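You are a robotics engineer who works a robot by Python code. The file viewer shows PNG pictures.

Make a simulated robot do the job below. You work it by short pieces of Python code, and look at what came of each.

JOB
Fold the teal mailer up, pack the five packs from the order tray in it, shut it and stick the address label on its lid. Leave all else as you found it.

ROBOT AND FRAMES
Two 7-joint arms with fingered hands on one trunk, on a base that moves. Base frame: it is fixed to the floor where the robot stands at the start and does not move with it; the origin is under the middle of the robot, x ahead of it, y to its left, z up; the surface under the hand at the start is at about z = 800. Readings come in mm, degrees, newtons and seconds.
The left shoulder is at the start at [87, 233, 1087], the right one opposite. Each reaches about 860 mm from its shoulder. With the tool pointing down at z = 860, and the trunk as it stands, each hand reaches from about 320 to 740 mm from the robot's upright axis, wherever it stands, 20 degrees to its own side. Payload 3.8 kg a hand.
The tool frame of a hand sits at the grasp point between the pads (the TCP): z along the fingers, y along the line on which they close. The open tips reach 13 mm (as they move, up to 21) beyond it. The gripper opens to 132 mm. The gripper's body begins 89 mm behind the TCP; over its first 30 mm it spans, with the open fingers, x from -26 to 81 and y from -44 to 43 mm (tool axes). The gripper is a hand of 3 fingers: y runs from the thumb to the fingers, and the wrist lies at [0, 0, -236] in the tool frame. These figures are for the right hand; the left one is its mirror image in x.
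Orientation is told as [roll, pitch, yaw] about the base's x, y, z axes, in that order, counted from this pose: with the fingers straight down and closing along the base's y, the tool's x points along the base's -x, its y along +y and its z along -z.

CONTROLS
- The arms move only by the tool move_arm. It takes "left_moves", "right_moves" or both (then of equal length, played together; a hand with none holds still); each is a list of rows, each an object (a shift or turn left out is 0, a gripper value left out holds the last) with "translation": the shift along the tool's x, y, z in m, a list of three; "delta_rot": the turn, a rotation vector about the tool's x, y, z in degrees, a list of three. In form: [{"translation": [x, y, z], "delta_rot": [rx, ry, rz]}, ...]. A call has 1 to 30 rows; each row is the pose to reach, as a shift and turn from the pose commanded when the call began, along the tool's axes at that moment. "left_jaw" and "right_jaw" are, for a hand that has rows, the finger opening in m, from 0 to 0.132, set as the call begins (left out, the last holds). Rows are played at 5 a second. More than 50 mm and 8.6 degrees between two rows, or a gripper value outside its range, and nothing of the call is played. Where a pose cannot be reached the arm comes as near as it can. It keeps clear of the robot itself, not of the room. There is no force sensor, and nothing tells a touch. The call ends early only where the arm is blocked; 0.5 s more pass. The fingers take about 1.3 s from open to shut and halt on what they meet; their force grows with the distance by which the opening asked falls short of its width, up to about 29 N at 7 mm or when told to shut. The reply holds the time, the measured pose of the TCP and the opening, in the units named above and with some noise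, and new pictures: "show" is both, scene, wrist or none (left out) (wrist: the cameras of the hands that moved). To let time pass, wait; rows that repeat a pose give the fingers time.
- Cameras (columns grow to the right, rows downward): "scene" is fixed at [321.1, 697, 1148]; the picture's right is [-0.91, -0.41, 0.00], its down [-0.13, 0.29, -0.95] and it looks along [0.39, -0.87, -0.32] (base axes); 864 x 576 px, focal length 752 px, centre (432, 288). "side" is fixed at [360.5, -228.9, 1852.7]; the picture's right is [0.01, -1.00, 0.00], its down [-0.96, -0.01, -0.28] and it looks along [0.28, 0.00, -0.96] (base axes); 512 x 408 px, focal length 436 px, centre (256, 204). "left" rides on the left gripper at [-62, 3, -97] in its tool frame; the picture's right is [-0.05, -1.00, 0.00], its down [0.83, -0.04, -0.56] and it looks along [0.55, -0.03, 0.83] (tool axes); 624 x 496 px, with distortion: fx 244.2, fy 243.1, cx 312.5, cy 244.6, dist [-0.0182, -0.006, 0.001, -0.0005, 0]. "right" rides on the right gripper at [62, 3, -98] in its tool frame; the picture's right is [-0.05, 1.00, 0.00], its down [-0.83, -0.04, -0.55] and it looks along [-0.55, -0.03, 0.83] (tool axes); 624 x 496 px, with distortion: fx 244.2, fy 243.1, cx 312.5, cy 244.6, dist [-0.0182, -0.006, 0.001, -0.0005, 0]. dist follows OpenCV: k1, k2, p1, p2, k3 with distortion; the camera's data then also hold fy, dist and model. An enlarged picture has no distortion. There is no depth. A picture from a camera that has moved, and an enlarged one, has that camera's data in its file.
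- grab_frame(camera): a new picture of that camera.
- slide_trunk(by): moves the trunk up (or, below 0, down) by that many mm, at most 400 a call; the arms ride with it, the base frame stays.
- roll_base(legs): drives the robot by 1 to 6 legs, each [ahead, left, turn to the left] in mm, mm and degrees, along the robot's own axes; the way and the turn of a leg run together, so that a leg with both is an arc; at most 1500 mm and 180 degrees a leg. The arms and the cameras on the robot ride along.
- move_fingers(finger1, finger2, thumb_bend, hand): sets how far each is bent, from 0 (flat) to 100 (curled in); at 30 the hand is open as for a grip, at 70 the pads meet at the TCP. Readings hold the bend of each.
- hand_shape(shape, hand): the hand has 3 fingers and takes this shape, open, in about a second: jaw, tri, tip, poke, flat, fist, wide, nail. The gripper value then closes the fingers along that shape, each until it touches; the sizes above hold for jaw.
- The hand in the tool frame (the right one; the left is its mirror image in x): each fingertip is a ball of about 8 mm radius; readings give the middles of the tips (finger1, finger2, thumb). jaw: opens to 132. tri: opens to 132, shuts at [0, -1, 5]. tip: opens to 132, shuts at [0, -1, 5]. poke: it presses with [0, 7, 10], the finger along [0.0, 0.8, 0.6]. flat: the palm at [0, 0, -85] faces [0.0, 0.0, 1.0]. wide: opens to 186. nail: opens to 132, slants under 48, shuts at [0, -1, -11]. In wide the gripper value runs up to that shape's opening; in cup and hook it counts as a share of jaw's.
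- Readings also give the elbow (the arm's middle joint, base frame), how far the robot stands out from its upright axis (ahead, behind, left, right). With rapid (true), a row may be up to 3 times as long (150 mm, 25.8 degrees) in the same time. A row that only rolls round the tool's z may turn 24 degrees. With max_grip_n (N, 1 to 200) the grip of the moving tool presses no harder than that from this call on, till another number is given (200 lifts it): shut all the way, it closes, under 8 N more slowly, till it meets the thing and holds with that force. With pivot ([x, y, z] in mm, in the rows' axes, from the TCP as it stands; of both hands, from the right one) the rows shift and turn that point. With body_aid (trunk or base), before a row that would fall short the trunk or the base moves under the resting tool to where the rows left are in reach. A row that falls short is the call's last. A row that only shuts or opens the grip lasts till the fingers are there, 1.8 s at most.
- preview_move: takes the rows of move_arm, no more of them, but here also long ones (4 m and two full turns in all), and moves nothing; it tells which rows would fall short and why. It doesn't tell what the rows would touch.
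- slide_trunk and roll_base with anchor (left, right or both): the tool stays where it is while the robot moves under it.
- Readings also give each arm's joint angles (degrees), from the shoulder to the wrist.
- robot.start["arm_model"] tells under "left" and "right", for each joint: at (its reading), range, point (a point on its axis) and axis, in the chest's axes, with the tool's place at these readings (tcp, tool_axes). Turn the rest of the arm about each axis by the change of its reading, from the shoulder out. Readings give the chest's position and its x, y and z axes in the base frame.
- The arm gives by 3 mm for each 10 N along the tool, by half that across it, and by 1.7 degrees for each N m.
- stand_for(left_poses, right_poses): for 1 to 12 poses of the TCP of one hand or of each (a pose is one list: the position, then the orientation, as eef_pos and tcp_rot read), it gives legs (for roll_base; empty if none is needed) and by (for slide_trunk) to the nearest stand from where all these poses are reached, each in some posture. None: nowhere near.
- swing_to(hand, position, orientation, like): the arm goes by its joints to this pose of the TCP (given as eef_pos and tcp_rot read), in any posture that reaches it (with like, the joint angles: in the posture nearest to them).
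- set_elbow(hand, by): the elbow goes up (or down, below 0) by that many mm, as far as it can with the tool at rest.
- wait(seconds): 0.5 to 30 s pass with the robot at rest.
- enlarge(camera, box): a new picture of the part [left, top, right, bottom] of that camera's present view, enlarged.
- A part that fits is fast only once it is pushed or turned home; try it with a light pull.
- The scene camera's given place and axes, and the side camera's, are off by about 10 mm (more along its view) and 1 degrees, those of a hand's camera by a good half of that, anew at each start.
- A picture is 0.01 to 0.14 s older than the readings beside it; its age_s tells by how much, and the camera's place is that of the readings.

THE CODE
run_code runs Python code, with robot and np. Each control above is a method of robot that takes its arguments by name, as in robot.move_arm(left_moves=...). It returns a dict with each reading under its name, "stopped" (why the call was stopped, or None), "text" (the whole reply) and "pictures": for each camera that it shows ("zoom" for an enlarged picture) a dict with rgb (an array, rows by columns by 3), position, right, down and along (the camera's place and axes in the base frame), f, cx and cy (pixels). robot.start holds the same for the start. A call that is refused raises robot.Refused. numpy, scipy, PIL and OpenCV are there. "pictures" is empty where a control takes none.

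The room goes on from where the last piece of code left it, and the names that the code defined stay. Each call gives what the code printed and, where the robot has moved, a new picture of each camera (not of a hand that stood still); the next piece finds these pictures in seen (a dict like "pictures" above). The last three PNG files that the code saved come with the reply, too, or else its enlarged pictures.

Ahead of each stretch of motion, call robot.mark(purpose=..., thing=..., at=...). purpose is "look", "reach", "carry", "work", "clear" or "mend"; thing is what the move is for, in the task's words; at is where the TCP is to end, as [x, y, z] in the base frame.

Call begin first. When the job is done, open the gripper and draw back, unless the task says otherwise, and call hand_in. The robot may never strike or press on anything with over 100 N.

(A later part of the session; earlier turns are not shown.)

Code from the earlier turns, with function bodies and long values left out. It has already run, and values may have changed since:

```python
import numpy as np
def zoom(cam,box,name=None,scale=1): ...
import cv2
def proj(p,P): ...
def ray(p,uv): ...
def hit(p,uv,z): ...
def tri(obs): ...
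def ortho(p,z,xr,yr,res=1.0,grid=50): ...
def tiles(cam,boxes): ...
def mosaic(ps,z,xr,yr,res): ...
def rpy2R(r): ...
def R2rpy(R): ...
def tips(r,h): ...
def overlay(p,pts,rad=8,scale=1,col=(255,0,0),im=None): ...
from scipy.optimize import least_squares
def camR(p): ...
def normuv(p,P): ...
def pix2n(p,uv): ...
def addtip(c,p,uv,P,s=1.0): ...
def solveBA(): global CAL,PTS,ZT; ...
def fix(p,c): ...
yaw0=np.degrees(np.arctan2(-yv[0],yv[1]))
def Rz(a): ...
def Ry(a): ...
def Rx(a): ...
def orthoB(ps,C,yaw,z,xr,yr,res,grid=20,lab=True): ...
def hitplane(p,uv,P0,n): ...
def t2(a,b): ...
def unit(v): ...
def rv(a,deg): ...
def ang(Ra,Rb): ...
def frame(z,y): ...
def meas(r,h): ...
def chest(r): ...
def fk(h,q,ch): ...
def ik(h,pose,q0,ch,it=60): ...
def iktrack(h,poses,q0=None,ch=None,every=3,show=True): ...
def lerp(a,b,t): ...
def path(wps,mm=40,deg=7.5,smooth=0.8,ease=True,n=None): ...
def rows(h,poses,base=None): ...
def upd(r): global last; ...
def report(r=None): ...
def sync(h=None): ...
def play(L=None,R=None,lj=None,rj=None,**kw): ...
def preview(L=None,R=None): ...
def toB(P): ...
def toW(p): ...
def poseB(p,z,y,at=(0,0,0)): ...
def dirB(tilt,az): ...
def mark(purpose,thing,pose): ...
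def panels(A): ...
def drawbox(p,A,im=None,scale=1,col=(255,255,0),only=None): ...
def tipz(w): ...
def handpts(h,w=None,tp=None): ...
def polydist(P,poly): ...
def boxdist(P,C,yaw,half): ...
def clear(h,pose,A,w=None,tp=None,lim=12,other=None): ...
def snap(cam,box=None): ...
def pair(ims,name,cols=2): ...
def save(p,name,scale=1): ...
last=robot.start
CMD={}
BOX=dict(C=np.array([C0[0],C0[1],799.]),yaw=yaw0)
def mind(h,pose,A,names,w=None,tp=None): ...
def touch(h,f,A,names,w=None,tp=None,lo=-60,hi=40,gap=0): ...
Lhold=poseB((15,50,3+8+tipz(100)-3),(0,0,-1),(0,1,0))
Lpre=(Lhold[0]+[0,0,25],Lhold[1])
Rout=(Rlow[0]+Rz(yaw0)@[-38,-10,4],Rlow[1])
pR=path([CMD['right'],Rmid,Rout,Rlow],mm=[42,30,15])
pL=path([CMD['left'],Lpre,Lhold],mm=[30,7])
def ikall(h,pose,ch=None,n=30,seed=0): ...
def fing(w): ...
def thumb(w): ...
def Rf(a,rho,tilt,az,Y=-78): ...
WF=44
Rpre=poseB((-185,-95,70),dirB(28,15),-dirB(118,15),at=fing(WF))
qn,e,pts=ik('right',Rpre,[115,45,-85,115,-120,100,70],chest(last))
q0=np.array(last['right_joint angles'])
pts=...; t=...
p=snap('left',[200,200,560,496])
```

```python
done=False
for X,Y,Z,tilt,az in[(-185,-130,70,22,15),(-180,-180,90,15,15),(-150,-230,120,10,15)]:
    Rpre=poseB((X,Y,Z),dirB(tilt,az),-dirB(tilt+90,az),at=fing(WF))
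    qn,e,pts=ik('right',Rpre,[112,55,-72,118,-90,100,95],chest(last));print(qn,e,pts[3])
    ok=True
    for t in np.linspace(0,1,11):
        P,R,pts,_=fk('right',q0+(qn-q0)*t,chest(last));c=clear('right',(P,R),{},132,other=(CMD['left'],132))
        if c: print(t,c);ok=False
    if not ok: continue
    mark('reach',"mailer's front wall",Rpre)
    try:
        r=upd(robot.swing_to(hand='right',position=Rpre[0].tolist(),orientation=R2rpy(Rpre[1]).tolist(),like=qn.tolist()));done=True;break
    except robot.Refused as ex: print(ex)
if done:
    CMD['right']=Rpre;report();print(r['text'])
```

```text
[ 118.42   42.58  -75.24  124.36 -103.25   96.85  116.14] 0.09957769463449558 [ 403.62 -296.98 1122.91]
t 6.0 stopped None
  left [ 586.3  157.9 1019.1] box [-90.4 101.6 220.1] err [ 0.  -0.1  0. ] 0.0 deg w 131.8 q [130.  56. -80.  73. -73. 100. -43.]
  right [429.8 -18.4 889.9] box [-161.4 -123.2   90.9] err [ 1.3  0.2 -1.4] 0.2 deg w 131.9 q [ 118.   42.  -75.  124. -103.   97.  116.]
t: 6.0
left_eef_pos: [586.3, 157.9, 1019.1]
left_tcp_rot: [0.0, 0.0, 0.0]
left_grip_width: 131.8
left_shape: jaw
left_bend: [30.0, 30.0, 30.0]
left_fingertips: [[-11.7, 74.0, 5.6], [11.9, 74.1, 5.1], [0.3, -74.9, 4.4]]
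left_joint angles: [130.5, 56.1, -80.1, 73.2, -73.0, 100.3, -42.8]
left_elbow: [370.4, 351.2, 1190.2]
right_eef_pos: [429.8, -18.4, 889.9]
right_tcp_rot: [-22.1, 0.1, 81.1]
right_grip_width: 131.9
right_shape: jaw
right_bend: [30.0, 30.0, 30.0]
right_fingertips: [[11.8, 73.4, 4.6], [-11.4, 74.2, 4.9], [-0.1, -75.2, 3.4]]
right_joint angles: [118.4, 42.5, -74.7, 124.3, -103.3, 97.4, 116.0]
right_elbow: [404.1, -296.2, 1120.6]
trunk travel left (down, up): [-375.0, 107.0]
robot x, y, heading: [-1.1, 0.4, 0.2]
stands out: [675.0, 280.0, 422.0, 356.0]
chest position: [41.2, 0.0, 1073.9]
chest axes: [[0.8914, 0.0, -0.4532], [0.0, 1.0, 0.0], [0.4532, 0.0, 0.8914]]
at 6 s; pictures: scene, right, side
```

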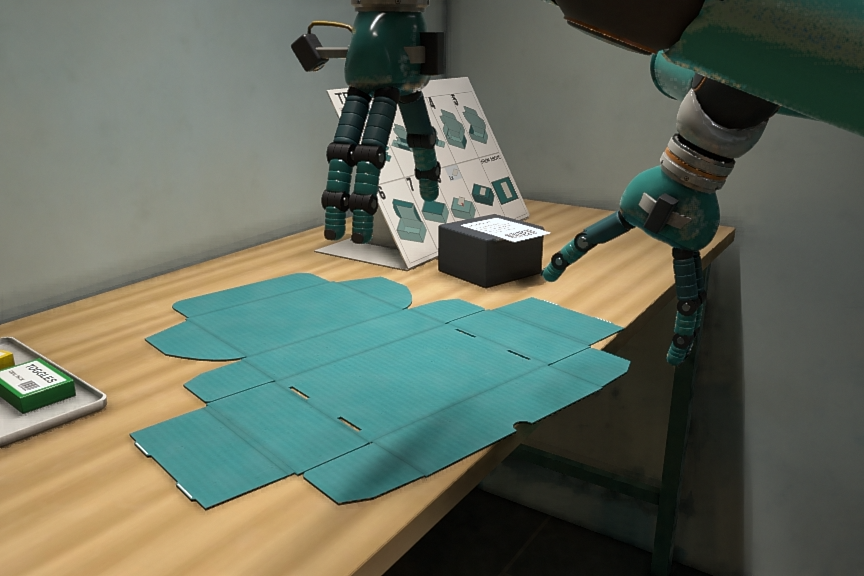

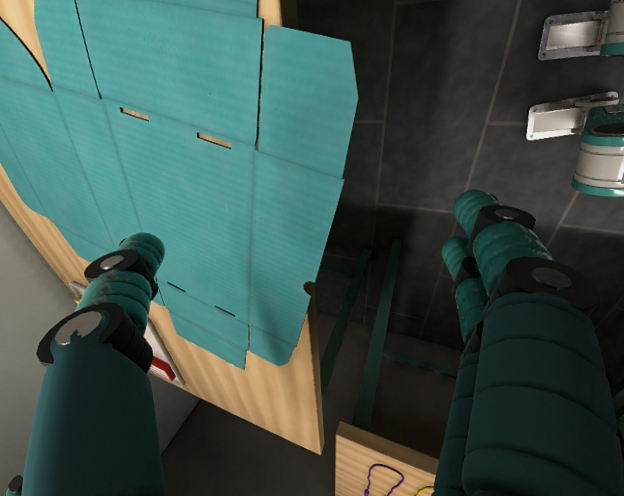

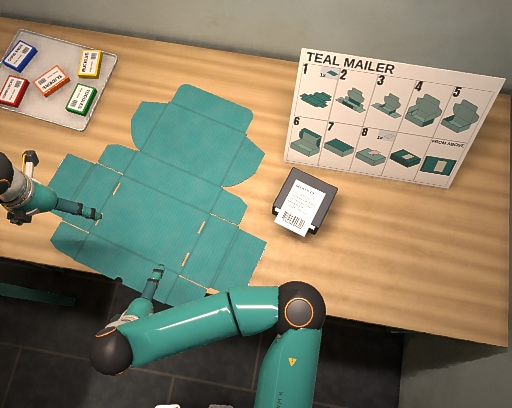

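```python
Rout=poseB((-180,-88,12),dirB(32,15),-dirB(122,15),at=fing(WF))
Lhold=poseB((15,50,3+8+tipz(100)-1),(0,0,-1),(0,1,0))
Lpre=(Lhold[0]+[0,0,20],Lhold[1])
pL=path([CMD['left'],Lpre,Lhold],mm=[32,7])
pR=path([CMD['right'],Rout],n=len(pL))
t=preview(pL,pR)
if 'short' not in t:
    mark('reach',"mailer's base (to hold it) and front wall",Lhold)
    r=play(pL,pR,lj=100,rj=WF);report()
    for h in('left','right'): print(h,r[h+'_bend'],r[h+'_fingertips'],toB(tips(r,h)))
    p=snap('scene',[560,200,760,400]);overlay(p,tips(r,'right')).save('a.png')
    p=snap('scene',[270,220,470,420]);overlay(p,tips(r,'left')).save('b.png')
```

```text
every row is in reach
left fingertips at the last pose, as now bent (base frame): [[704.0, 130.0, 814.0], [682.0, 140.0, 814.0], [632.0, -1.0, 815.0]]
right fingertips at the last pose, as now bent (base frame): [[385.0, 16.0, 794.0], [389.0, 40.0, 794.0], [511.0, 8.0, 873.0]]
t 8.4 stopped None
  left [662.   66.8 818.8] box [15.9 49.3 19.8] err [ 0.5 -1.  -1. ] 0.2 deg w 98.0 q [116.  29. -83.  43. -83.  85. -76.]
  right [446.2  17.5 835.3] box [-161.   -83.8   36.3] err [ 0.2 -0.8 -1.7] 0.4 deg w 44.8 q [ 116.   32.  -84.  120. -120.   98.  123.]
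left [40.0, 40.0, 41.0] [[-12.4, 57.8, 6.3], [12.1, 57.4, 5.7], [0.3, -59.1, 3.8]] [[ 28.31 107.04  13.3 ]
 [  3.81 106.65  13.9 ]
 [ 15.55  -9.85  16.21]]
right [57.0, 57.0, 56.0] [[11.5, 29.1, 4.7], [-11.7, 29.3, 4.5], [0.1, -31.7, 2.9]] [[-179.67 -100.49   16.95]
 [-185.82  -78.12   17.06]
 [-133.48  -76.67   50.54]]
at 8 s; pictures: scene, right, left, side, a.png, b.png
```

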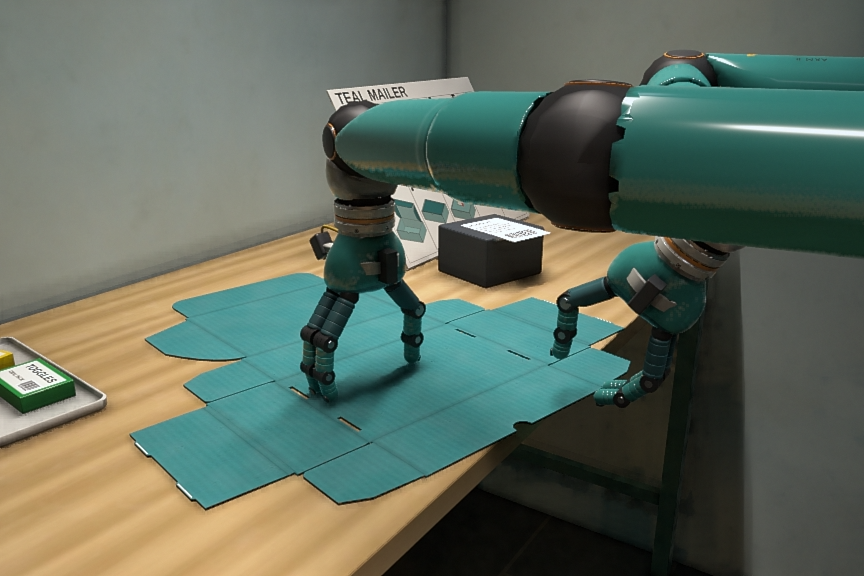

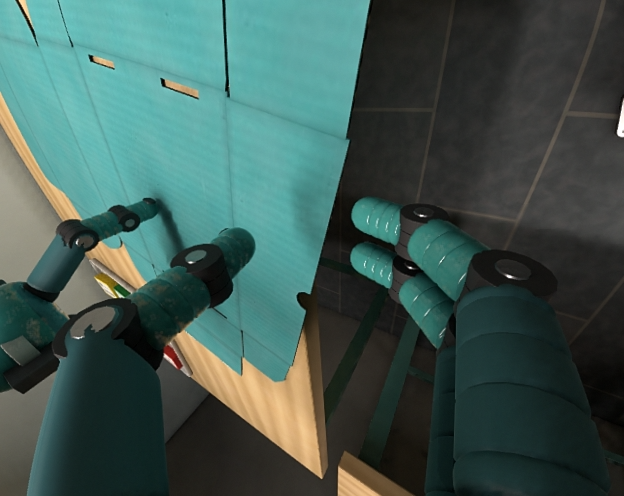

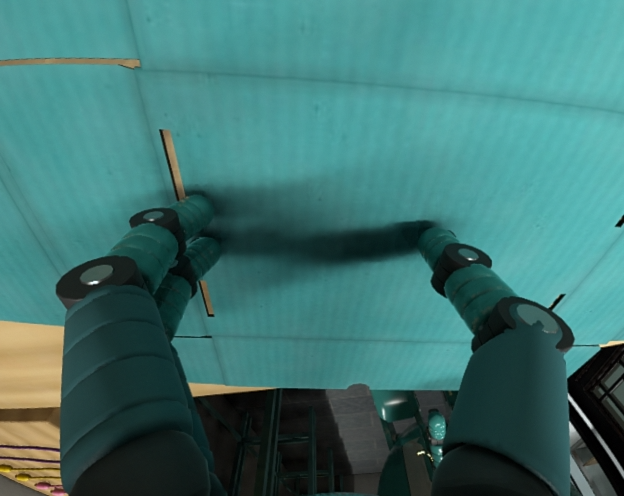

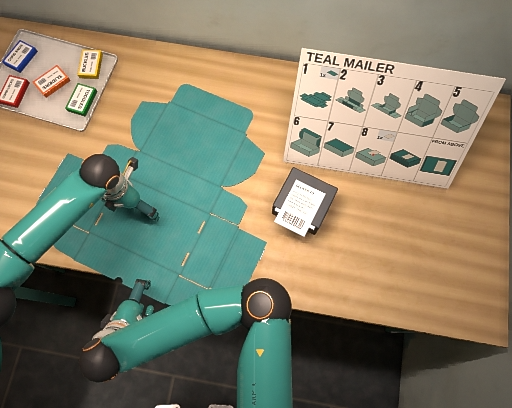

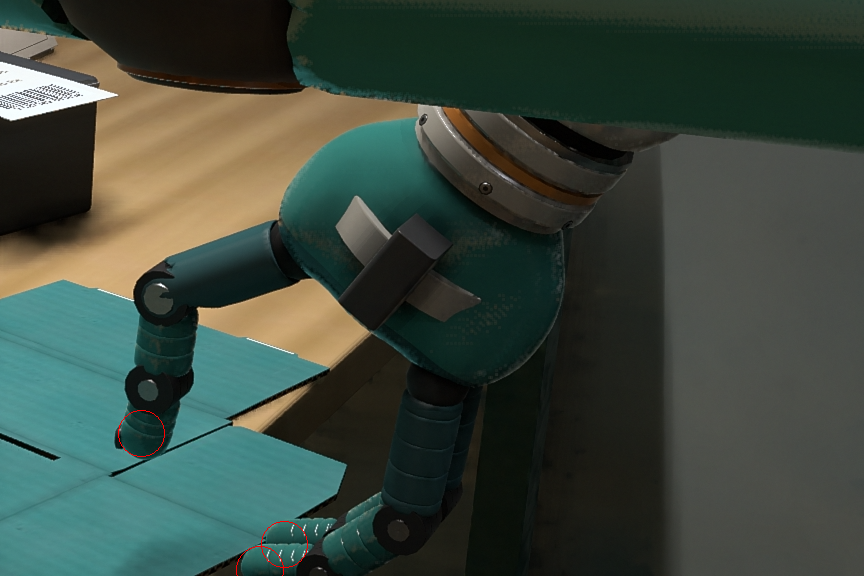

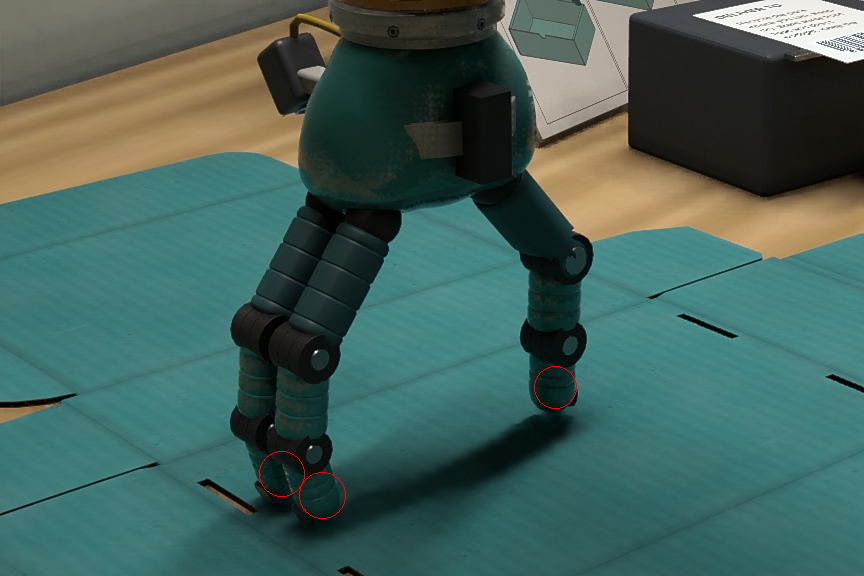

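```python
pr_=snap('scene',[520,230,740,430]);
pa=snap('scene',[560,200,760,400]);pb=p
def toolpt(p,h,uv,x):
    P,R=meas(last,h);return (hitplane(p,uv,P+R@[x,0,0],R[:,0])-P)@R
print('R45 thumb PIP',toolpt(pa,'right',(158,298),-12),'DIP',toolpt(pa,'right',(147,390),-10),'base',toolpt(pa,'right',(290,247),0))
print('R45 f PIP',toolpt(pa,'right',(398,529),-23),'DIP',toolpt(pa,'right',(318,575),-22),'base',toolpt(pa,'right',(437,378),-12))
print('L98 f PIP',toolpt(pb,'left',(319,359),23),'DIP',toolpt(pb,'left',(314,454),22),'th PIP',toolpt(pb,'left',(575,257),12),'DIP',toolpt(pb,'left',(570,346),10))
save(pr_,'a.png',1.3)
```

```text
R45 thumb PIP [-12.   -54.5  -48.79] DIP [-10.   -38.46 -17.92] base [  0.  -32.4 -88.7]
R45 f PIP [-23.    52.51 -48.84] DIP [-22.    44.15 -15.59] base [-12.    30.06 -92.63]
L98 f PIP [ 23.    63.39 -51.11] DIP [ 22.    66.55 -16.85] th PIP [ 12.   -59.34 -53.08] DIP [ 10.   -58.34 -16.81]
at 8 s; pictures: a.png
```

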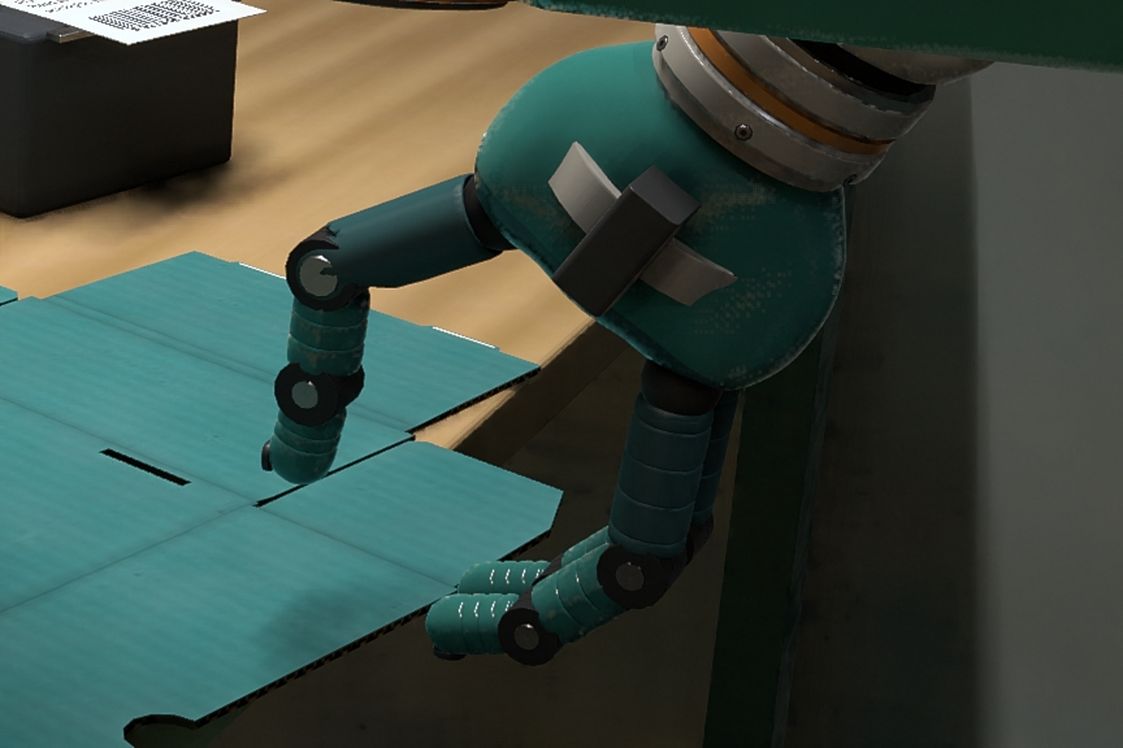

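```python
WS=[0,45,98,132]
FJ=np.array([[[42,-44],[26,-13],[8,5]],[[53,-49],[44,-16],[29.5,4.8]],[[62,-51],[66,-17],[57.5,5.8]],[[62,-49],[73,-17],[74,5]]],float)
TJ=np.array([[[-46,-45],[-21,-16],[-9,4]],[[-54,-49],[-38,-18],[-31.7,3.5]],[[-60,-53],[-59,-17],[-59,4]],[[-56,-47],[-69,-17],[-75,4]]],float)
def fj(J,w): return np.array([[np.interp(w,WS,J[:,i,j]) for j in(0,1)] for i in range(3)])
def fing(w): return np.r_[0,fj(FJ,w)[2]]
def thumb(w): return np.r_[0,fj(TJ,w)[2]]
def handpts(h,w=None,tp=None):
    m=1 if h=='right' else -1;out=[];nm=[]
    ws=w if isinstance(w,(tuple,list)) else (w,w,w)
    for k in range(3):
        s=-1 if k==2 else 1;x=(12*m,-12*m,0)[k];J=fj(TJ if k==2 else FJ,ws[k])
        b=np.array([x,29*s,-91.]);pip,dip,t=[np.r_[x,j] for j in J];n=('f1','f2','th')[k]
        for p0,p1,r0,r1,N,sf in((t,dip,8,8.5,4,'d'),(dip,pip,9.5,9.5,5,'m'),(pip,b,11,11,6,'p')):
            for f in np.linspace(0,1,N,endpoint=False):
                out.append(np.r_[p0+(p1-p0)*f,(r0+(r1-r0)*f)+(1 if f==0 and sf!='d' else 0)]);nm.append(n+('tip' if sf=='d' and f==0 else sf))
        d=unit(t-dip);o=np.cross([s,0,0],d)*-1
        out.append(np.r_[t+d*5+o*7.5,2]);nm.append(n+'nail')
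    for z in(-112,-135):
        for y in(-18,0,18): out.append([0,y,z,29]);nm.append('palm')
    for z in(-170,-200): out.append([0,0,z,40]);nm.append('flange')
    out.append([0,0,-236,50]);nm.append('wrist')
    out+=[[68*m,3,-110,19],[45*m,3,-115,12],[-38*m,0,-120,17]];nm+=['cam','cam','cam2']
    return np.array(out,float),nm
S_,nm=handpts('right',45);print([(n,s.round(0)) for n,s in zip(nm,S_) if 'nail' in n])
def Rf(a,rho,tilt,az,Y=-82):
    p=(-82-rho*np.cos(np.radians(a)),Y,1.5+rho*np.sin(np.radians(a)))
    return poseB(p,dirB(tilt,az),-dirB(tilt+90,az),at=fing(WF))
def frontarc(th):
    tilt=np.interp(th,[0,60,130],[32,28,10]);rho=np.interp(th,[0,30,130],[64,58,56]);az=np.interp(th,[0,60],[12,0])
    s=touch('right',lambda s:Rf(th+s,rho,tilt,az),dict(F=th),['F'],w=WF,lo=-25)
    return Rf(th+s,rho,tilt,az)
arc=[]
Lhold=poseB((15,50,12.5),unit((0,0.018,-1)),(0,1,0))
for th in range(0,131,10):
    arc.append(frontarc(th));print(th,toB(arc[-1][0]+arc[-1][1]@fing(WF)),clear('right',arc[-1],dict(F=th),WF,other=(Lhold,98)))
print(toB(Lhold[0]+Lhold[1]@fing(98)),toB(Lhold[0]+Lhold[1]@thumb(98)))
Rlow=(arc[0][0]+[0,0,-4],arc[0][1]);Rout2=(Rlow[0]+Rz(yaw0)@[-32,0,0],Rlow[1])
pR=path([CMD['right'],Rout2,Rlow],mm=[14,12])
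for p in pR: print(toB(p[0]+p[1]@fing(WF)),clear('right',p,{},WF))
preview(path([CMD['left'],Lhold],mm=3),pR+arc)
```

```text
[('f1nail', array([12., 33., 13.,  2.])), ('f2nail', array([-12.,  33.,  13.,   2.])), ('thnail', array([  0., -37.,  10.,   2.]))]
0 [-140.    -82.    -25.55] ['base:thnail -0', 'F:thtip -4', 'table:thtip -1']
10 [-143.81  -82.     -3.36] ['F:f1m -0', 'table:f2tip 12']
20 [-141.34  -82.     10.37] ['F:f1m -0', 'table:f2tip 12']
30 [-136.5   -82.     21.34] ['F:f1tip -0']
40 [-132.06  -82.     30.4 ] ['F:f1tip -0']
50 [-125.8   -82.     38.91] ['F:f1tip -0']
60 [-118.51  -82.     45.79] ['F:f2tip -0']
70 [-110.17  -82.     51.28] ['F:f1tip -0']
80 [-101.03  -82.     55.23] ['F:f1tip -0']
90 [-91.37 -82.    57.52] ['F:f1tip -0']
100 [-81.51 -82.    58.1 ] ['F:f1tip -0']
110 [-71.72 -82.    56.96] ['F:f1tip -0']
120 [-62.32 -82.    54.14] ['F:f1tip -0']
130 [-53.58 -82.    49.75] ['F:f2tip -0']
[ 15.   107.6    7.74] [15.   -8.92  7.44]
[-181.49  -87.92   12.55] []
[-178.78  -86.23    0.52] ['F:f1tip 9']
[-175.93  -84.56  -11.31] ['F:thtip 11']
[-172.07  -83.12  -21.61] ['F:thtip 0', 'table:thtip 3']
[-165.37  -82.27  -27.61] ['F:thtip -6', 'table:thtip -3']
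[-155.85  -82.03  -29.34] ['F:thtip -7', 'table:thtip -4']
[-145.33  -82.    -29.54] ['base:thnail 2', 'F:thtip -8', 'table:thtip -5']
[-140.    -82.    -29.55] ['base:thnail -3', 'F:thtip -8', 'table:thtip -5']
every row is in reach
left fingertips at the last pose, as now bent (base frame): [[697.0, 115.0, 806.0], [675.0, 125.0, 806.0], [638.0, 13.0, 806.0]]
right fingertips at the last pose, as now bent (base frame): [[540.0, -36.0, 849.0], [550.0, -14.0, 849.0], [599.0, -49.0, 860.0]]
at 8 s; pictures: scene, side
```

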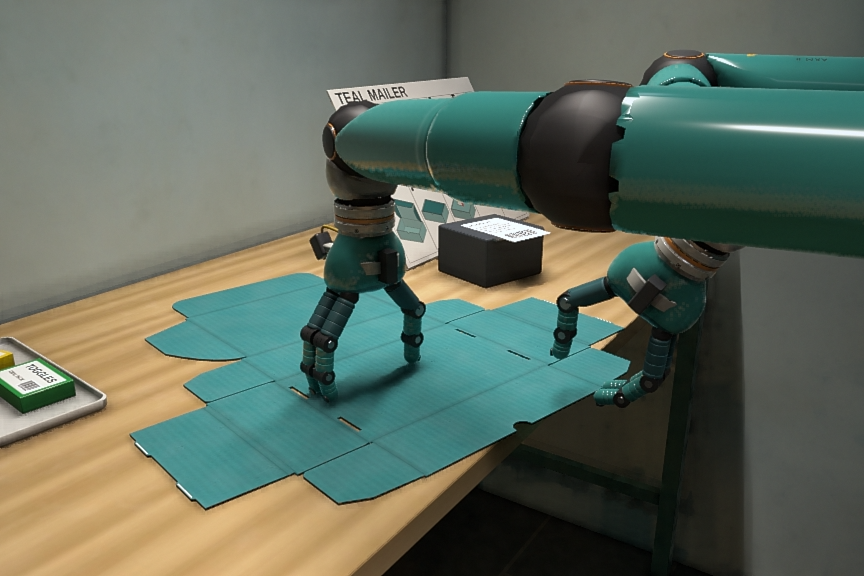

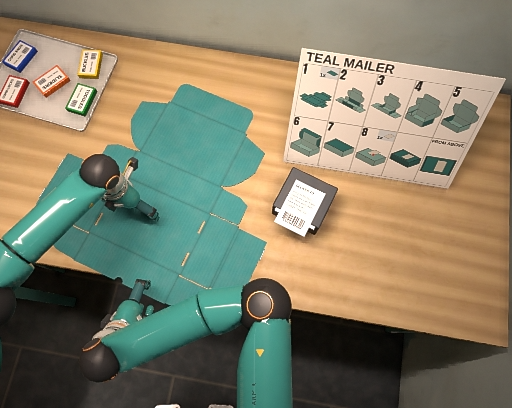

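```python
Rlow=poseB((-147,-82,-15.5),dirB(36,12),-dirB(126,12),at=fing(WF))
Rout2=poseB((-176,-84,-14),dirB(36,12),-dirB(126,12),at=fing(WF))
pR=path([CMD['right'],Rout2,Rlow],mm=[12,12],smooth=0.5)
for p in pR: print(toB(p[0]+p[1]@fing(WF)),clear('right',p,{},WF))
pL=path([CMD['left'],Lhold],mm=3)
t=preview(pL,pR+arc[1:])
if 'short' not in t:
    mark('reach',"mailer's front wall",Rlow)
    r=play(pL,pR);report()
    print(toB(tips(r,'left')),toB(tips(r,'right')))
    top=frontarc(112)
    mark('work',"mailer's front wall",top)
    r=play(None,path([CMD['right']]+arc[1:11]+[top],mm=11,smooth=0.5));report()
    print(toB(tips(r,'left')),toB(tips(r,'right')))
    pa=snap('scene',[340,250,680,480]);drawbox(pa,dict(F=112)).save('a.png')
    back=path([CMD['right'],frontarc(95),frontarc(75)],mm=10)
    r=play(None,back);report()
    pb=snap('scene',[340,250,680,480]);drawbox(pb,dict(F=90)).save('b.png')
```

```text
[-181.77  -88.     13.36] []
[-179.59  -86.48    2.96] ['F:f1tip 10']
[-177.06  -84.99   -7.02] ['F:f1tip 10']
[-171.52  -83.82  -13.25] ['F:f1tip 10']
[-162.15  -83.05  -14.7 ] ['F:f1d 7']
[-152.05  -82.35  -15.24] ['F:f1d 4']
[-147.   -82.   -15.5] ['F:f1m 2']
every row is in reach
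left fingertips at the last pose, as now bent (base frame): [[697.0, 115.0, 806.0], [675.0, 125.0, 806.0], [638.0, 13.0, 806.0]]
right fingertips at the last pose, as now bent (base frame): [[540.0, -36.0, 849.0], [550.0, -14.0, 849.0], [599.0, -49.0, 860.0]]
t 10.3 stopped None
  left [663.5  68.6 817.7] box [16.5 51.5 18.7] err [2.  0.8 6.2] 0.4 deg w 100.6 q [115.  29. -84.  42. -83.  84. -76.]
  right [480.    9.6 805.6] box [-127.   -77.2    6.6] err [0.1 0.5 1.2] 0.2 deg w 44.8 q [ 113.   31.  -89.  115. -127.   97.  123.]
[[ 27.94 109.46  14.89]
 [  4.33 109.48  13.93]
 [ 16.07  -8.13  13.48]] [[-144.96  -92.76  -14.25]
 [-150.01  -70.12  -14.25]
 [-100.16  -71.63   22.84]]
t 13.4 stopped None
  left [663.7  66.7 816.8] box [17.5 49.9 17.8] err [ 2.2 -1.1  5.3] 0.6 deg w 99.0 q [115.  28. -84.  42. -84.  84. -75.]
  right [552.4 -28.7 868.6] box [-45.2 -82.6  69.6] err [-2.4  0.4  1.1] 0.4 deg w 44.0 q [ 114.   40.  -74.   93. -101.   93.  101.]
[[ 28.61 107.86  13.95]
 [  5.01 107.76  12.86]
 [ 17.66  -8.1   13.59]] [[-69.94 -95.15  57.05]
 [-72.56 -71.06  57.95]
 [-13.82 -82.58  74.67]]
t 14.9 stopped None
  left [663.8  67.  816.9] box [17.4 50.2 17.9] err [ 2.3 -0.8  5.4] 0.7 deg w 99.0 q [115.  29. -84.  42. -83.  84. -76.]
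  right [520.7 -13.6 869.3] box [-80.3 -81.8  70.3] err [ 0.8 -0.1  0.6] 0.1 deg w 44.9 q [ 116.   37.  -78.  103. -109.   97.  115.]
at 15 s; pictures: scene, right, side, a.png, b.png
```

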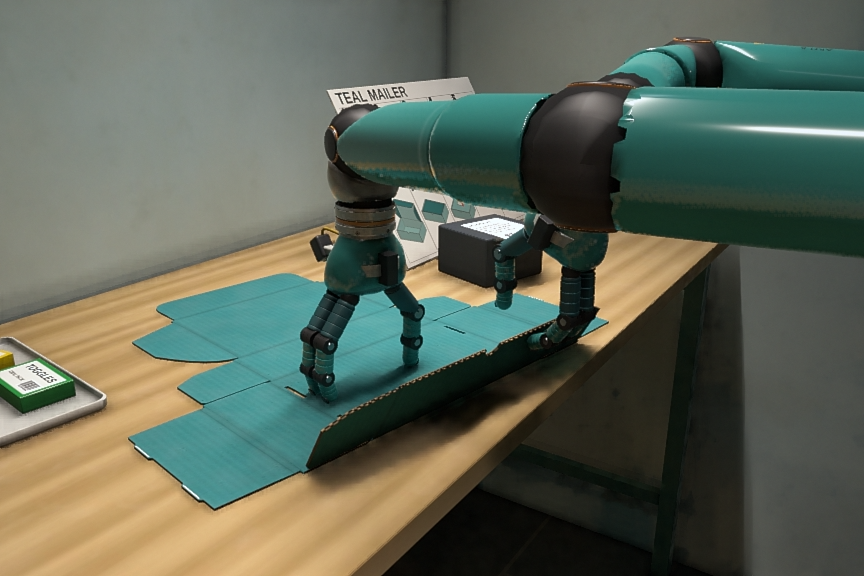

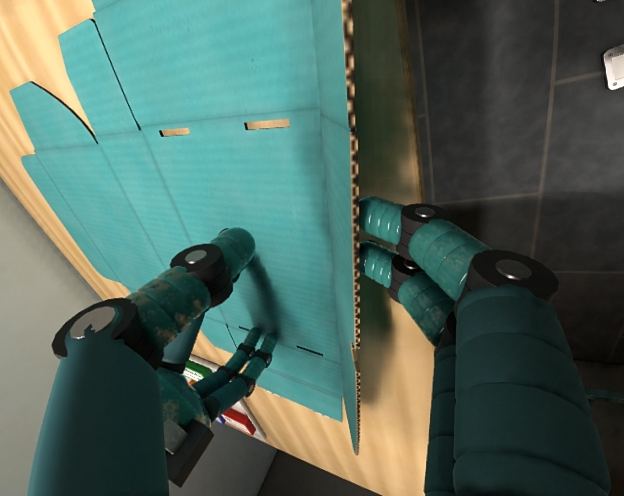

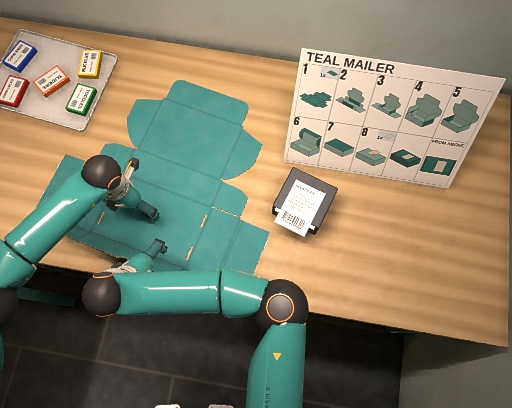

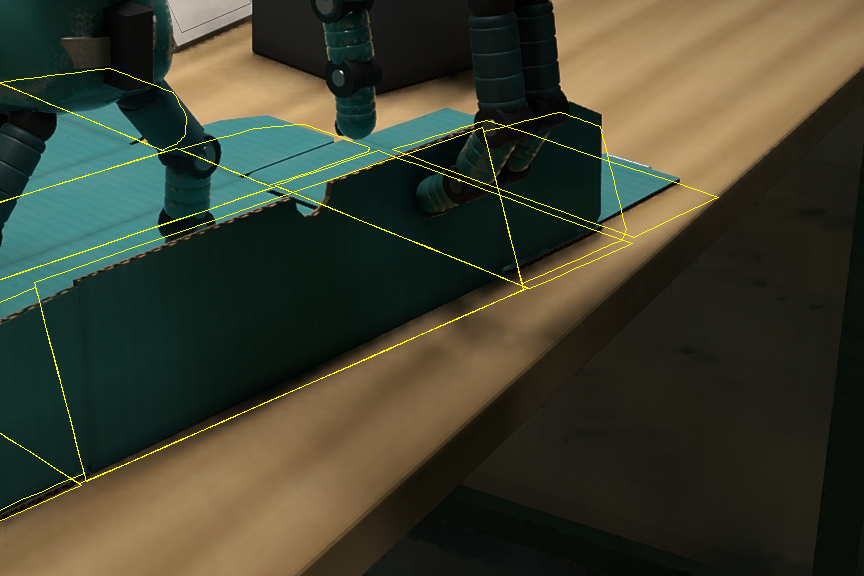

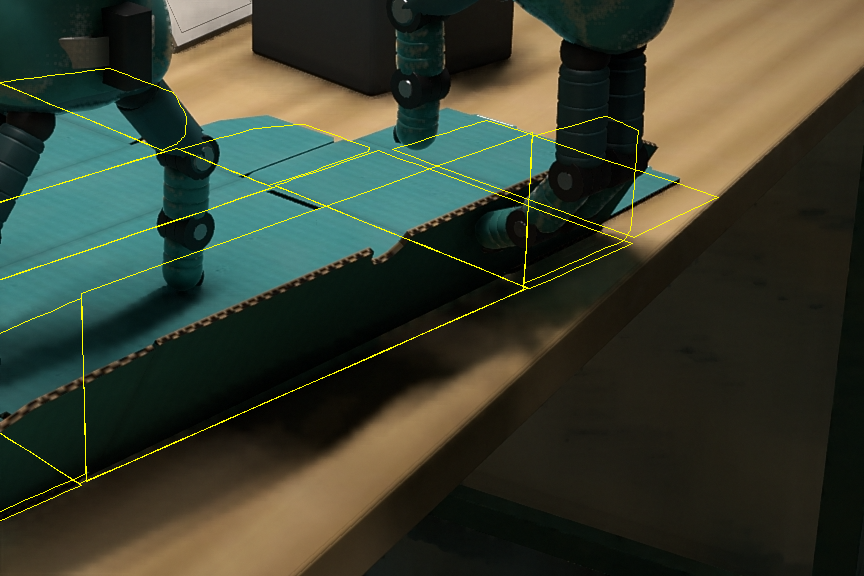

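```python
lib2=r'''
HINGE={'base':[0,1,2,3],'F':[1],'B':[3],'lid':[0,1,2,3],'tuck':[7],'eFL':[5],'eFR':[5],'eBL':[5],'eBR':[5],'wL':[6],'wR':[6],'SL':[0],'SR':[0],'IL':[3],'IR':[3]}
def edgepts(A,names,step=6):
    ps=panels(A);P=[];D=[]
    for n in names:
        poly=ps[n];sk=list(HINGE[n])
        if n=='F': sk+=[0,2]
        if n=='B': sk+=[0,1,2]
        if n in('SL','SR'): sk+=[2]
        for i in range(len(poly)):
            if i in sk: continue
            a,b=poly[i],poly[(i+1)%len(poly)];L=np.linalg.norm(b-a);N=max(1,int(round(L,3)/step+0.013))
            for f in (np.arange(N)+.5)/N: P.append(a+(b-a)*f);D.append((b-a)/L)
    return np.array(P),np.array(D)
def fitbox(ps,A,names,free,rads=(10,6,3,2),verbose=True):
    """free: keys of A and/or 'x','y','yaw'; rads in mm"""
    A=dict(A);C=BOX['C'].copy();yw=BOX['yaw']
    def get(x):
        a=dict(A);c=C.copy();y=yw
        for k,v in zip(free,x):
            if k=='x':c[0]+=v
            elif k=='y':c[1]+=v
            elif k=='yaw':y+=v
            else:a[k]=a.get(k,0)+v
        return a,c,y
    def wp(x):
        a,c,y=get(x);P,D=edgepts(a,names);return P@Rz(y).T+c,D@Rz(y).T
    ims=[cv2.GaussianBlur(cv2.cvtColor(p['rgb'],cv2.COLOR_RGB2LAB).astype(np.float32),(0,0),1.0)*np.array([.5,1.5,1.5],np.float32) for p in ps]
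    x=np.zeros(len(free))
    for rad in rads:
        P,D=wp(x);ob=[]
        for p,im in zip(ps,ims):
            z=(P-p['position'])@p['along'];uv=proj(p,P);t=proj(p,P+D)-uv;t/=np.linalg.norm(t,axis=1)[:,None]+1e-9;n=np.c_[-t[:,1],t[:,0]];sc=p['f']/z
            s=np.linspace(-rad,rad,41);Q=uv[:,None]+n[:,None]*(s[None,:,None]*sc[:,None,None])
            h,w=im.shape[:2];ok=(z>30)&(Q[...,0].min(1)>2)&(Q[...,0].max(1)<w-2)&(Q[...,1].min(1)>2)&(Q[...,1].max(1)<h-2)
            f=lambda Q:cv2.remap(im,(Q[...,0]-.5).astype(np.float32),(Q[...,1]-.5).astype(np.float32),cv2.INTER_LINEAR)
            g=np.linalg.norm(f(Q+n[:,None]*1.5)-f(Q-n[:,None]*1.5),axis=2);g=g*(1-.4*(s/rad)**2);j=g.argmax(1);ok&=(g.max(1)>10)&(j>0)&(j<40)
            ob.append((p,ok,Q[np.arange(len(P)),j],n,sc))
        def res(x):
            P,_=wp(x);return np.concatenate([(((proj(p,P)-q)*n).sum(1)/sc)[ok] for p,ok,q,n,sc in ob]+[x*0.01])
        sol=least_squares(res,x,loss='cauchy',f_scale=max(rad/4,.6),diff_step=None);x=sol.x
    a,c,y=get(x)
    if verbose: print('fit',c.round(1),round(y,2),{k:round(float(v),1) for k,v in a.items()},'inl',int((np.abs(sol.fun)<1).sum()),'of',len(sol.fun))
    return a,c,y
def setbox(c,y): BOX['C']=np.array(c,float);BOX['yaw']=float(y)
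'''
exec(lib2)
ps_=snap('side',[30,70,290,300]);pc=snap('scene',[110,250,640,530]);prr=snap('right');pll=snap('left')
FLAT=['tuck','wL','wR','eBL','eBR','IL','IR']
a,c,y=fitbox([ps_],{},FLAT,['x','y','yaw'],rads=(20,12,6,3));setbox(c,y)
a,c,y=fitbox([ps_,pc,prr],{},FLAT,['x','y','yaw'],rads=(3,2));setbox(c,y)
A,c,y=fitbox([pc,prr,pll],dict(F=62),['F','eFL','eFR'],['F','eFL','eFR'])
drawbox(pc,A).save('a.png');pair([drawbox(prr,A),drawbox(pll,A)],'b.png')
print(clear('right',meas(last,'right'),A,WF))
```

```text
fit [638.2  24.3 799. ] -20.88 {} inl 221 of 250
fit [638.5  24.4 799. ] -20.9 {} inl 524 of 670
fit [638.5  24.4 799. ] -20.9 {'F': 60.6, 'eFL': -0.6, 'eFR': -2.1} inl 129 of 158
['F:f2tip -2']
at 15 s; pictures: a.png, b.png
```

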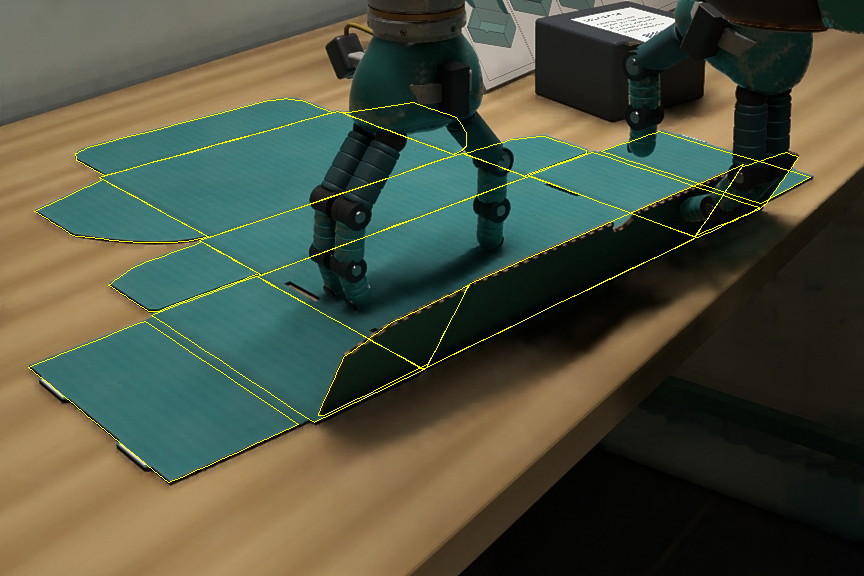

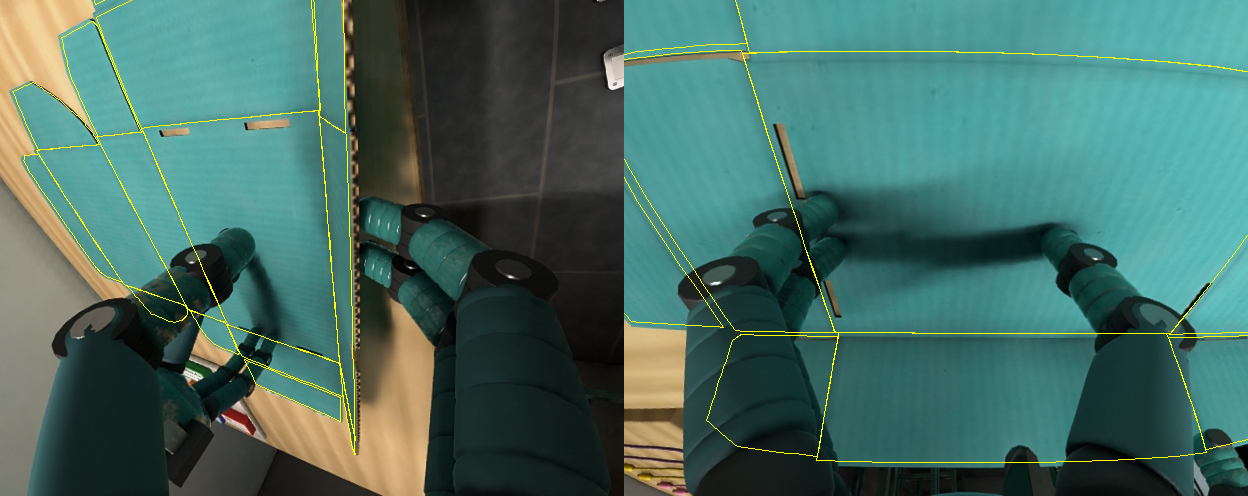

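```python
mark('clear',"mailer's front wall",frontarc(30))
r=play(None,path([CMD['right'],frontarc(45),frontarc(30)],mm=10));report()
pc=snap('scene',[250,250,640,510]);prr=snap('right')
for f0 in(30,40,50):
    A,c,y=fitbox([pc,prr],dict(F=f0),['F','eFL','eFR'],['F'])
    print(clear('right',meas(last,'right'),A,WF))
drawbox(pc,A).save('a.png')
```

```text
t 16.3 stopped None
  left [664.3  66.9 815.4] box [ 9.  48.9 16.4] err [ 2.8 -0.9  3.9] 0.7 deg w 99.8 q [115.  29. -84.  42. -83.  84. -76.]
  right [503.6  -9.1 838.8] box [-114.1  -79.4   39.8] err [-0.1  0.3 -0.2] 0.0 deg w 45.0 q [ 115.   37.  -83.  112. -118.   94.  116.]
fit [638.5  24.4 799. ] -20.9 {'F': 22.6} inl 34 of 46
['F:f1d -8', 'table:f1nail 10']
fit [638.5  24.4 799. ] -20.9 {'F': 45.2} inl 84 of 136
['table:f1nail 10']
fit [638.5  24.4 799. ] -20.9 {'F': 45.2} inl 83 of 136
['table:f1nail 10']
at 16 s; pictures: scene, right, side, a.png
```

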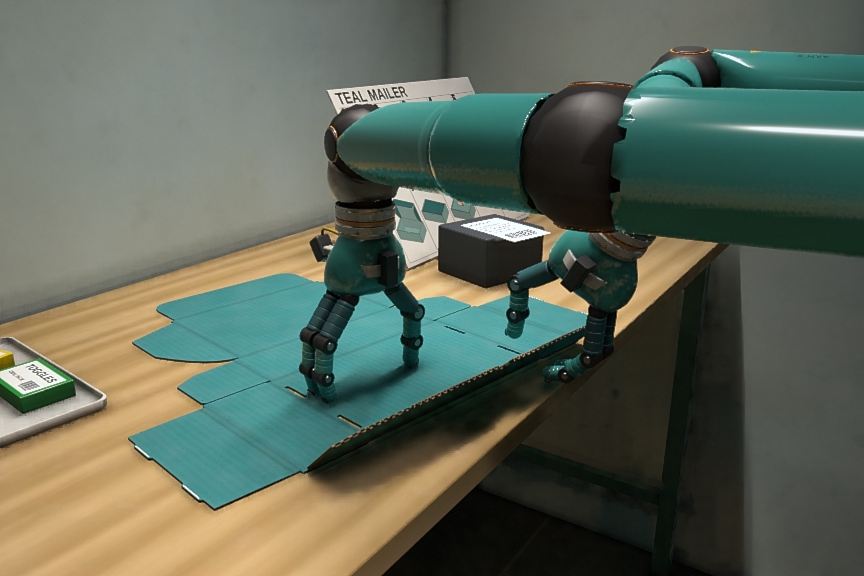

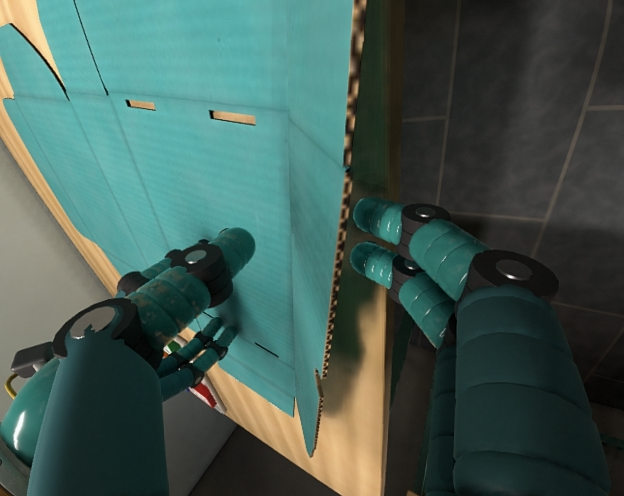

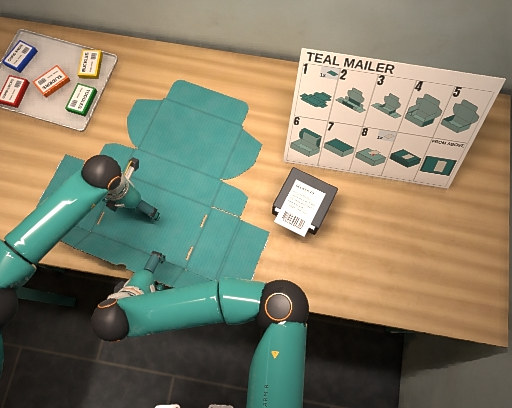

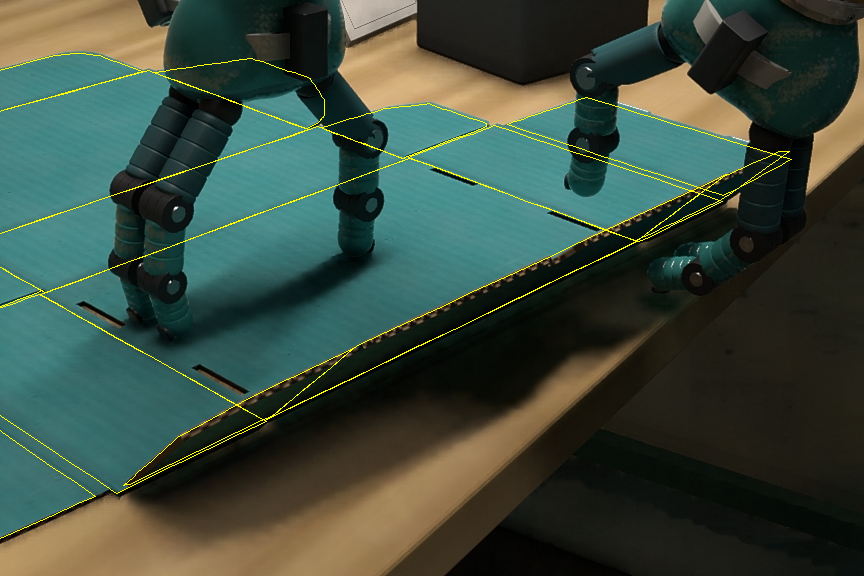

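```python
def Rf2(a,rho,tilt,Y,lean):
    p=(-82-rho*np.cos(np.radians(a)),Y,2.5+rho*np.sin(np.radians(a)))
    R=Rx(lean)
    return poseB(p,R@dirB(tilt,0),R@-dirB(tilt+90,0),at=fing(WF))
def frontarc2(th,gap=0):
    tilt=np.interp(th,[30,60,110,145],[30,28,10,-4]);rho=np.interp(th,[40,90,145],[60,66,64])
    f=lambda s:Rf2(th+s,rho,tilt,-60,10)
    return f(touch('right',f,dict(F=th),['F'],w=WF,lo=-25,gap=gap))
ths=[42,55,70,85,100,115,130,142]
arc=[frontarc2(t) for t in ths]
Lm=meas(last,'left')
for t,p in zip(ths,arc): print(t,toB(p[0]+p[1]@fing(WF)),clear('right',p,dict(F=t),WF,other=(Lm,98)))
print(clear('left',Lm,dict(F=142),98))
pR=path([CMD['right']]+arc,mm=11,smooth=0.5)
Lh2=(CMD['left'][0]+[0,0,-2],CMD['left'][1])
t=preview([Lh2],pR)
if 'short' not in t:
    mark('work',"mailer's front wall",arc[-1])
    r=play([Lh2],pR);report()
    print(toB(tips(r,'left')),toB(tips(r,'right')))
    pc=snap('scene',[110,250,640,530]);prr=snap('right');ps_=snap('side',[30,70,290,300])
    a,c,y=fitbox([ps_],{},FLAT,['x','y','yaw'],rads=(12,6,3));setbox(c,y)
    a,c,y=fitbox([ps_,pc,prr],{},FLAT,['x','y','yaw'],rads=(3,2));setbox(c,y)
    A,c,y=fitbox([pc,prr],dict(F=138),['F','eFL','eFR'],['F'])
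    drawbox(pc,A).save('a.png')
```

```text
42 [-133.64  -60.     33.53] ['F:f2tip -0']
55 [-126.08  -60.     45.82] ['F:f2tip -0']
70 [-113.32  -60.     57.85] ['F:f2tip -0']
85 [-97.27 -60.    66.09] ['F:f2tip -0']
100 [-79.71 -60.    68.1 ] ['F:f1tip -1']
115 [-63.51 -60.    64.91] ['F:f1tip -0', 'other:thtip 32']
130 [-48.76 -60.    57.83] ['F:f1tip -0', 'other:thtip 30']
142 [-38.28 -60.    49.39] ['F:f1tip -0', 'other:cam2 33']
['base:f2nail -1', 'SL:f2nail 10', 'table:f2nail 2']
every row is in reach
left fingertips at the last pose, as now bent (base frame): [[697.0, 115.0, 805.0], [675.0, 125.0, 805.0], [638.0, 13.0, 804.0]]
right fingertips at the last pose, as now bent (base frame): [[576.0, -29.0, 846.0], [586.0, -7.0, 850.0], [637.0, -39.0, 846.0]]
t 19.6 stopped None
  left [664.2  66.8 815.5] box [ 8.9 48.8 16.5] err [ 2.7 -1.   6. ] 0.6 deg w 100.3 q [115.  29. -84.  42. -84.  84. -76.]
  right [604.8 -26.9 856. ] box [-13.2 -59.9  57. ] err [-3.6  2.1  4.3] 0.6 deg w 44.8 q [110.  40. -68.  70. -87.  84.  74.]
[[ 23.23 106.11  12.77]
 [ -0.33 107.22  10.94]
 [  6.33  -9.99  12.59]] [[-45.25 -71.43  51.08]
 [-41.29 -47.48  56.32]
 [ 18.31 -59.16  52.34]]
fit [638.2  24.6 799. ] -20.93 {} inl 226 of 257
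fit [638.5  24.9 799. ] -20.97 {} inl 448 of 559
fit [638.5  24.9 799. ] -20.97 {'F': 136.5} inl 110 of 127
at 20 s; pictures: scene, right, side, a.png
```

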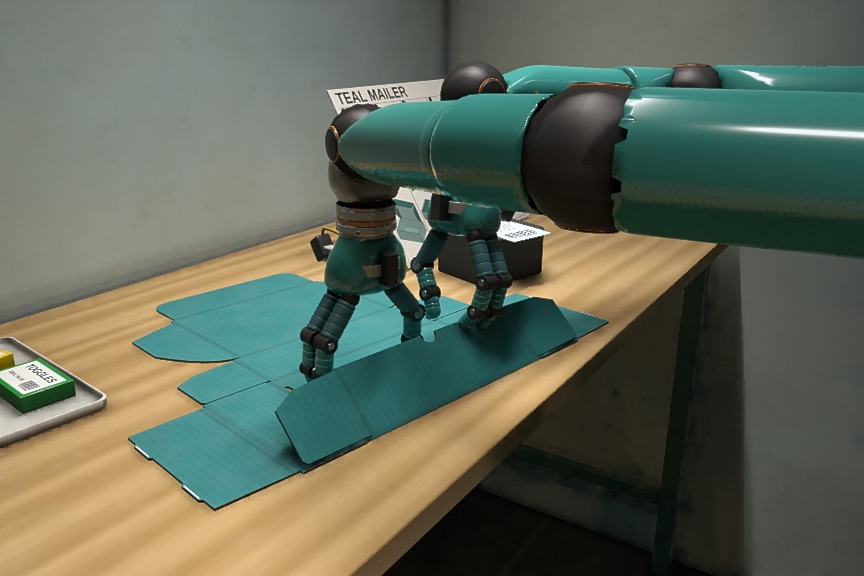

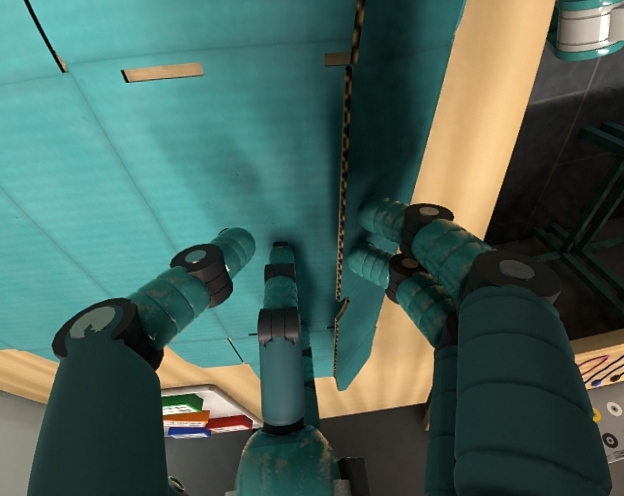

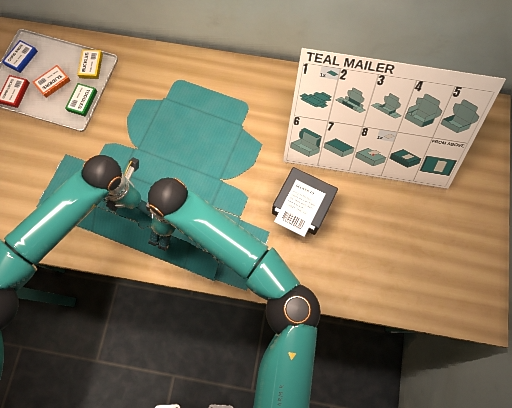

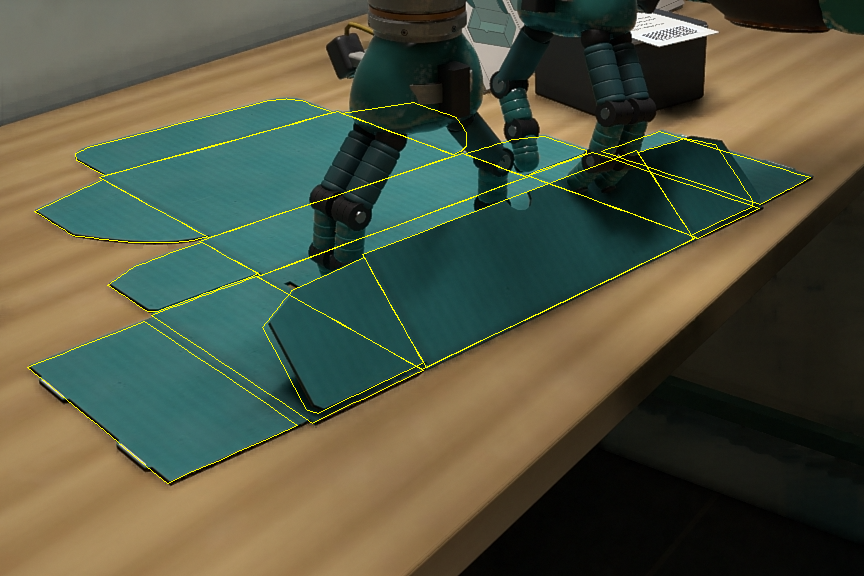

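```python
top=frontarc2(149)
mark('work',"mailer's front wall",top)
r=play(None,[top,top]);report()
pc=snap('scene',[250,250,640,510]);prr=snap('right')
A,c,y=fitbox([pc,prr],dict(F=142),['F','eFL','eFR'],['F'])
bk=[frontarc2(t) for t in(130,115,100,85,70)]
mark('clear',"mailer's front wall",bk[-1])
r=play(None,path([CMD['right']]+bk,mm=14,smooth=.5));report()
pc=snap('scene',[250,250,640,510]);prr=snap('right')
for f0 in(70,80,92):
    A,c,y=fitbox([pc,prr],dict(F=f0),['F','eFL','eFR'],['F'])
drawbox(pc,A).save('a.png')
```

```text
t 20.5 stopped None
  left [664.1  67.1 815.5] box [ 8.8 48.5 16.5] err [ 2.6 -0.7  6. ] 0.9 deg w 100.0 q [115.  29. -83.  42. -83.  84. -76.]
  right [611.2 -29.1 852.3] box [ -6.2 -60.2  53.3] err [-2.2  1.1  6.9] 0.8 deg w 46.9 q [110.  38. -68.  66. -86.  85.  72.]
fit [638.5  24.9 799. ] -20.97 {'F': 138.8} inl 86 of 113
t 22.6 stopped None
  left [664.3  66.9 815.7] box [ 9.  48.4 16.7] err [ 2.8 -0.9  6.2] 0.6 deg w 100.2 q [115.  29. -84.  42. -83.  84. -76.]
  right [533.6  -1.7 873.7] box [-88.4 -62.4  74.7] err [0.6 0.3 0.7] 0.2 deg w 44.6 q [ 115.   42.  -77.  108. -113.   88.  115.]
fit [638.5  24.9 799. ] -20.97 {'F': 72.7} inl 114 of 144
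fit [638.5  24.9 799. ] -20.97 {'F': 72.9} inl 116 of 143
fit [638.5  24.9 799. ] -20.97 {'F': 93.9} inl 31 of 42
at 23 s; pictures: scene, right, side, a.png
```

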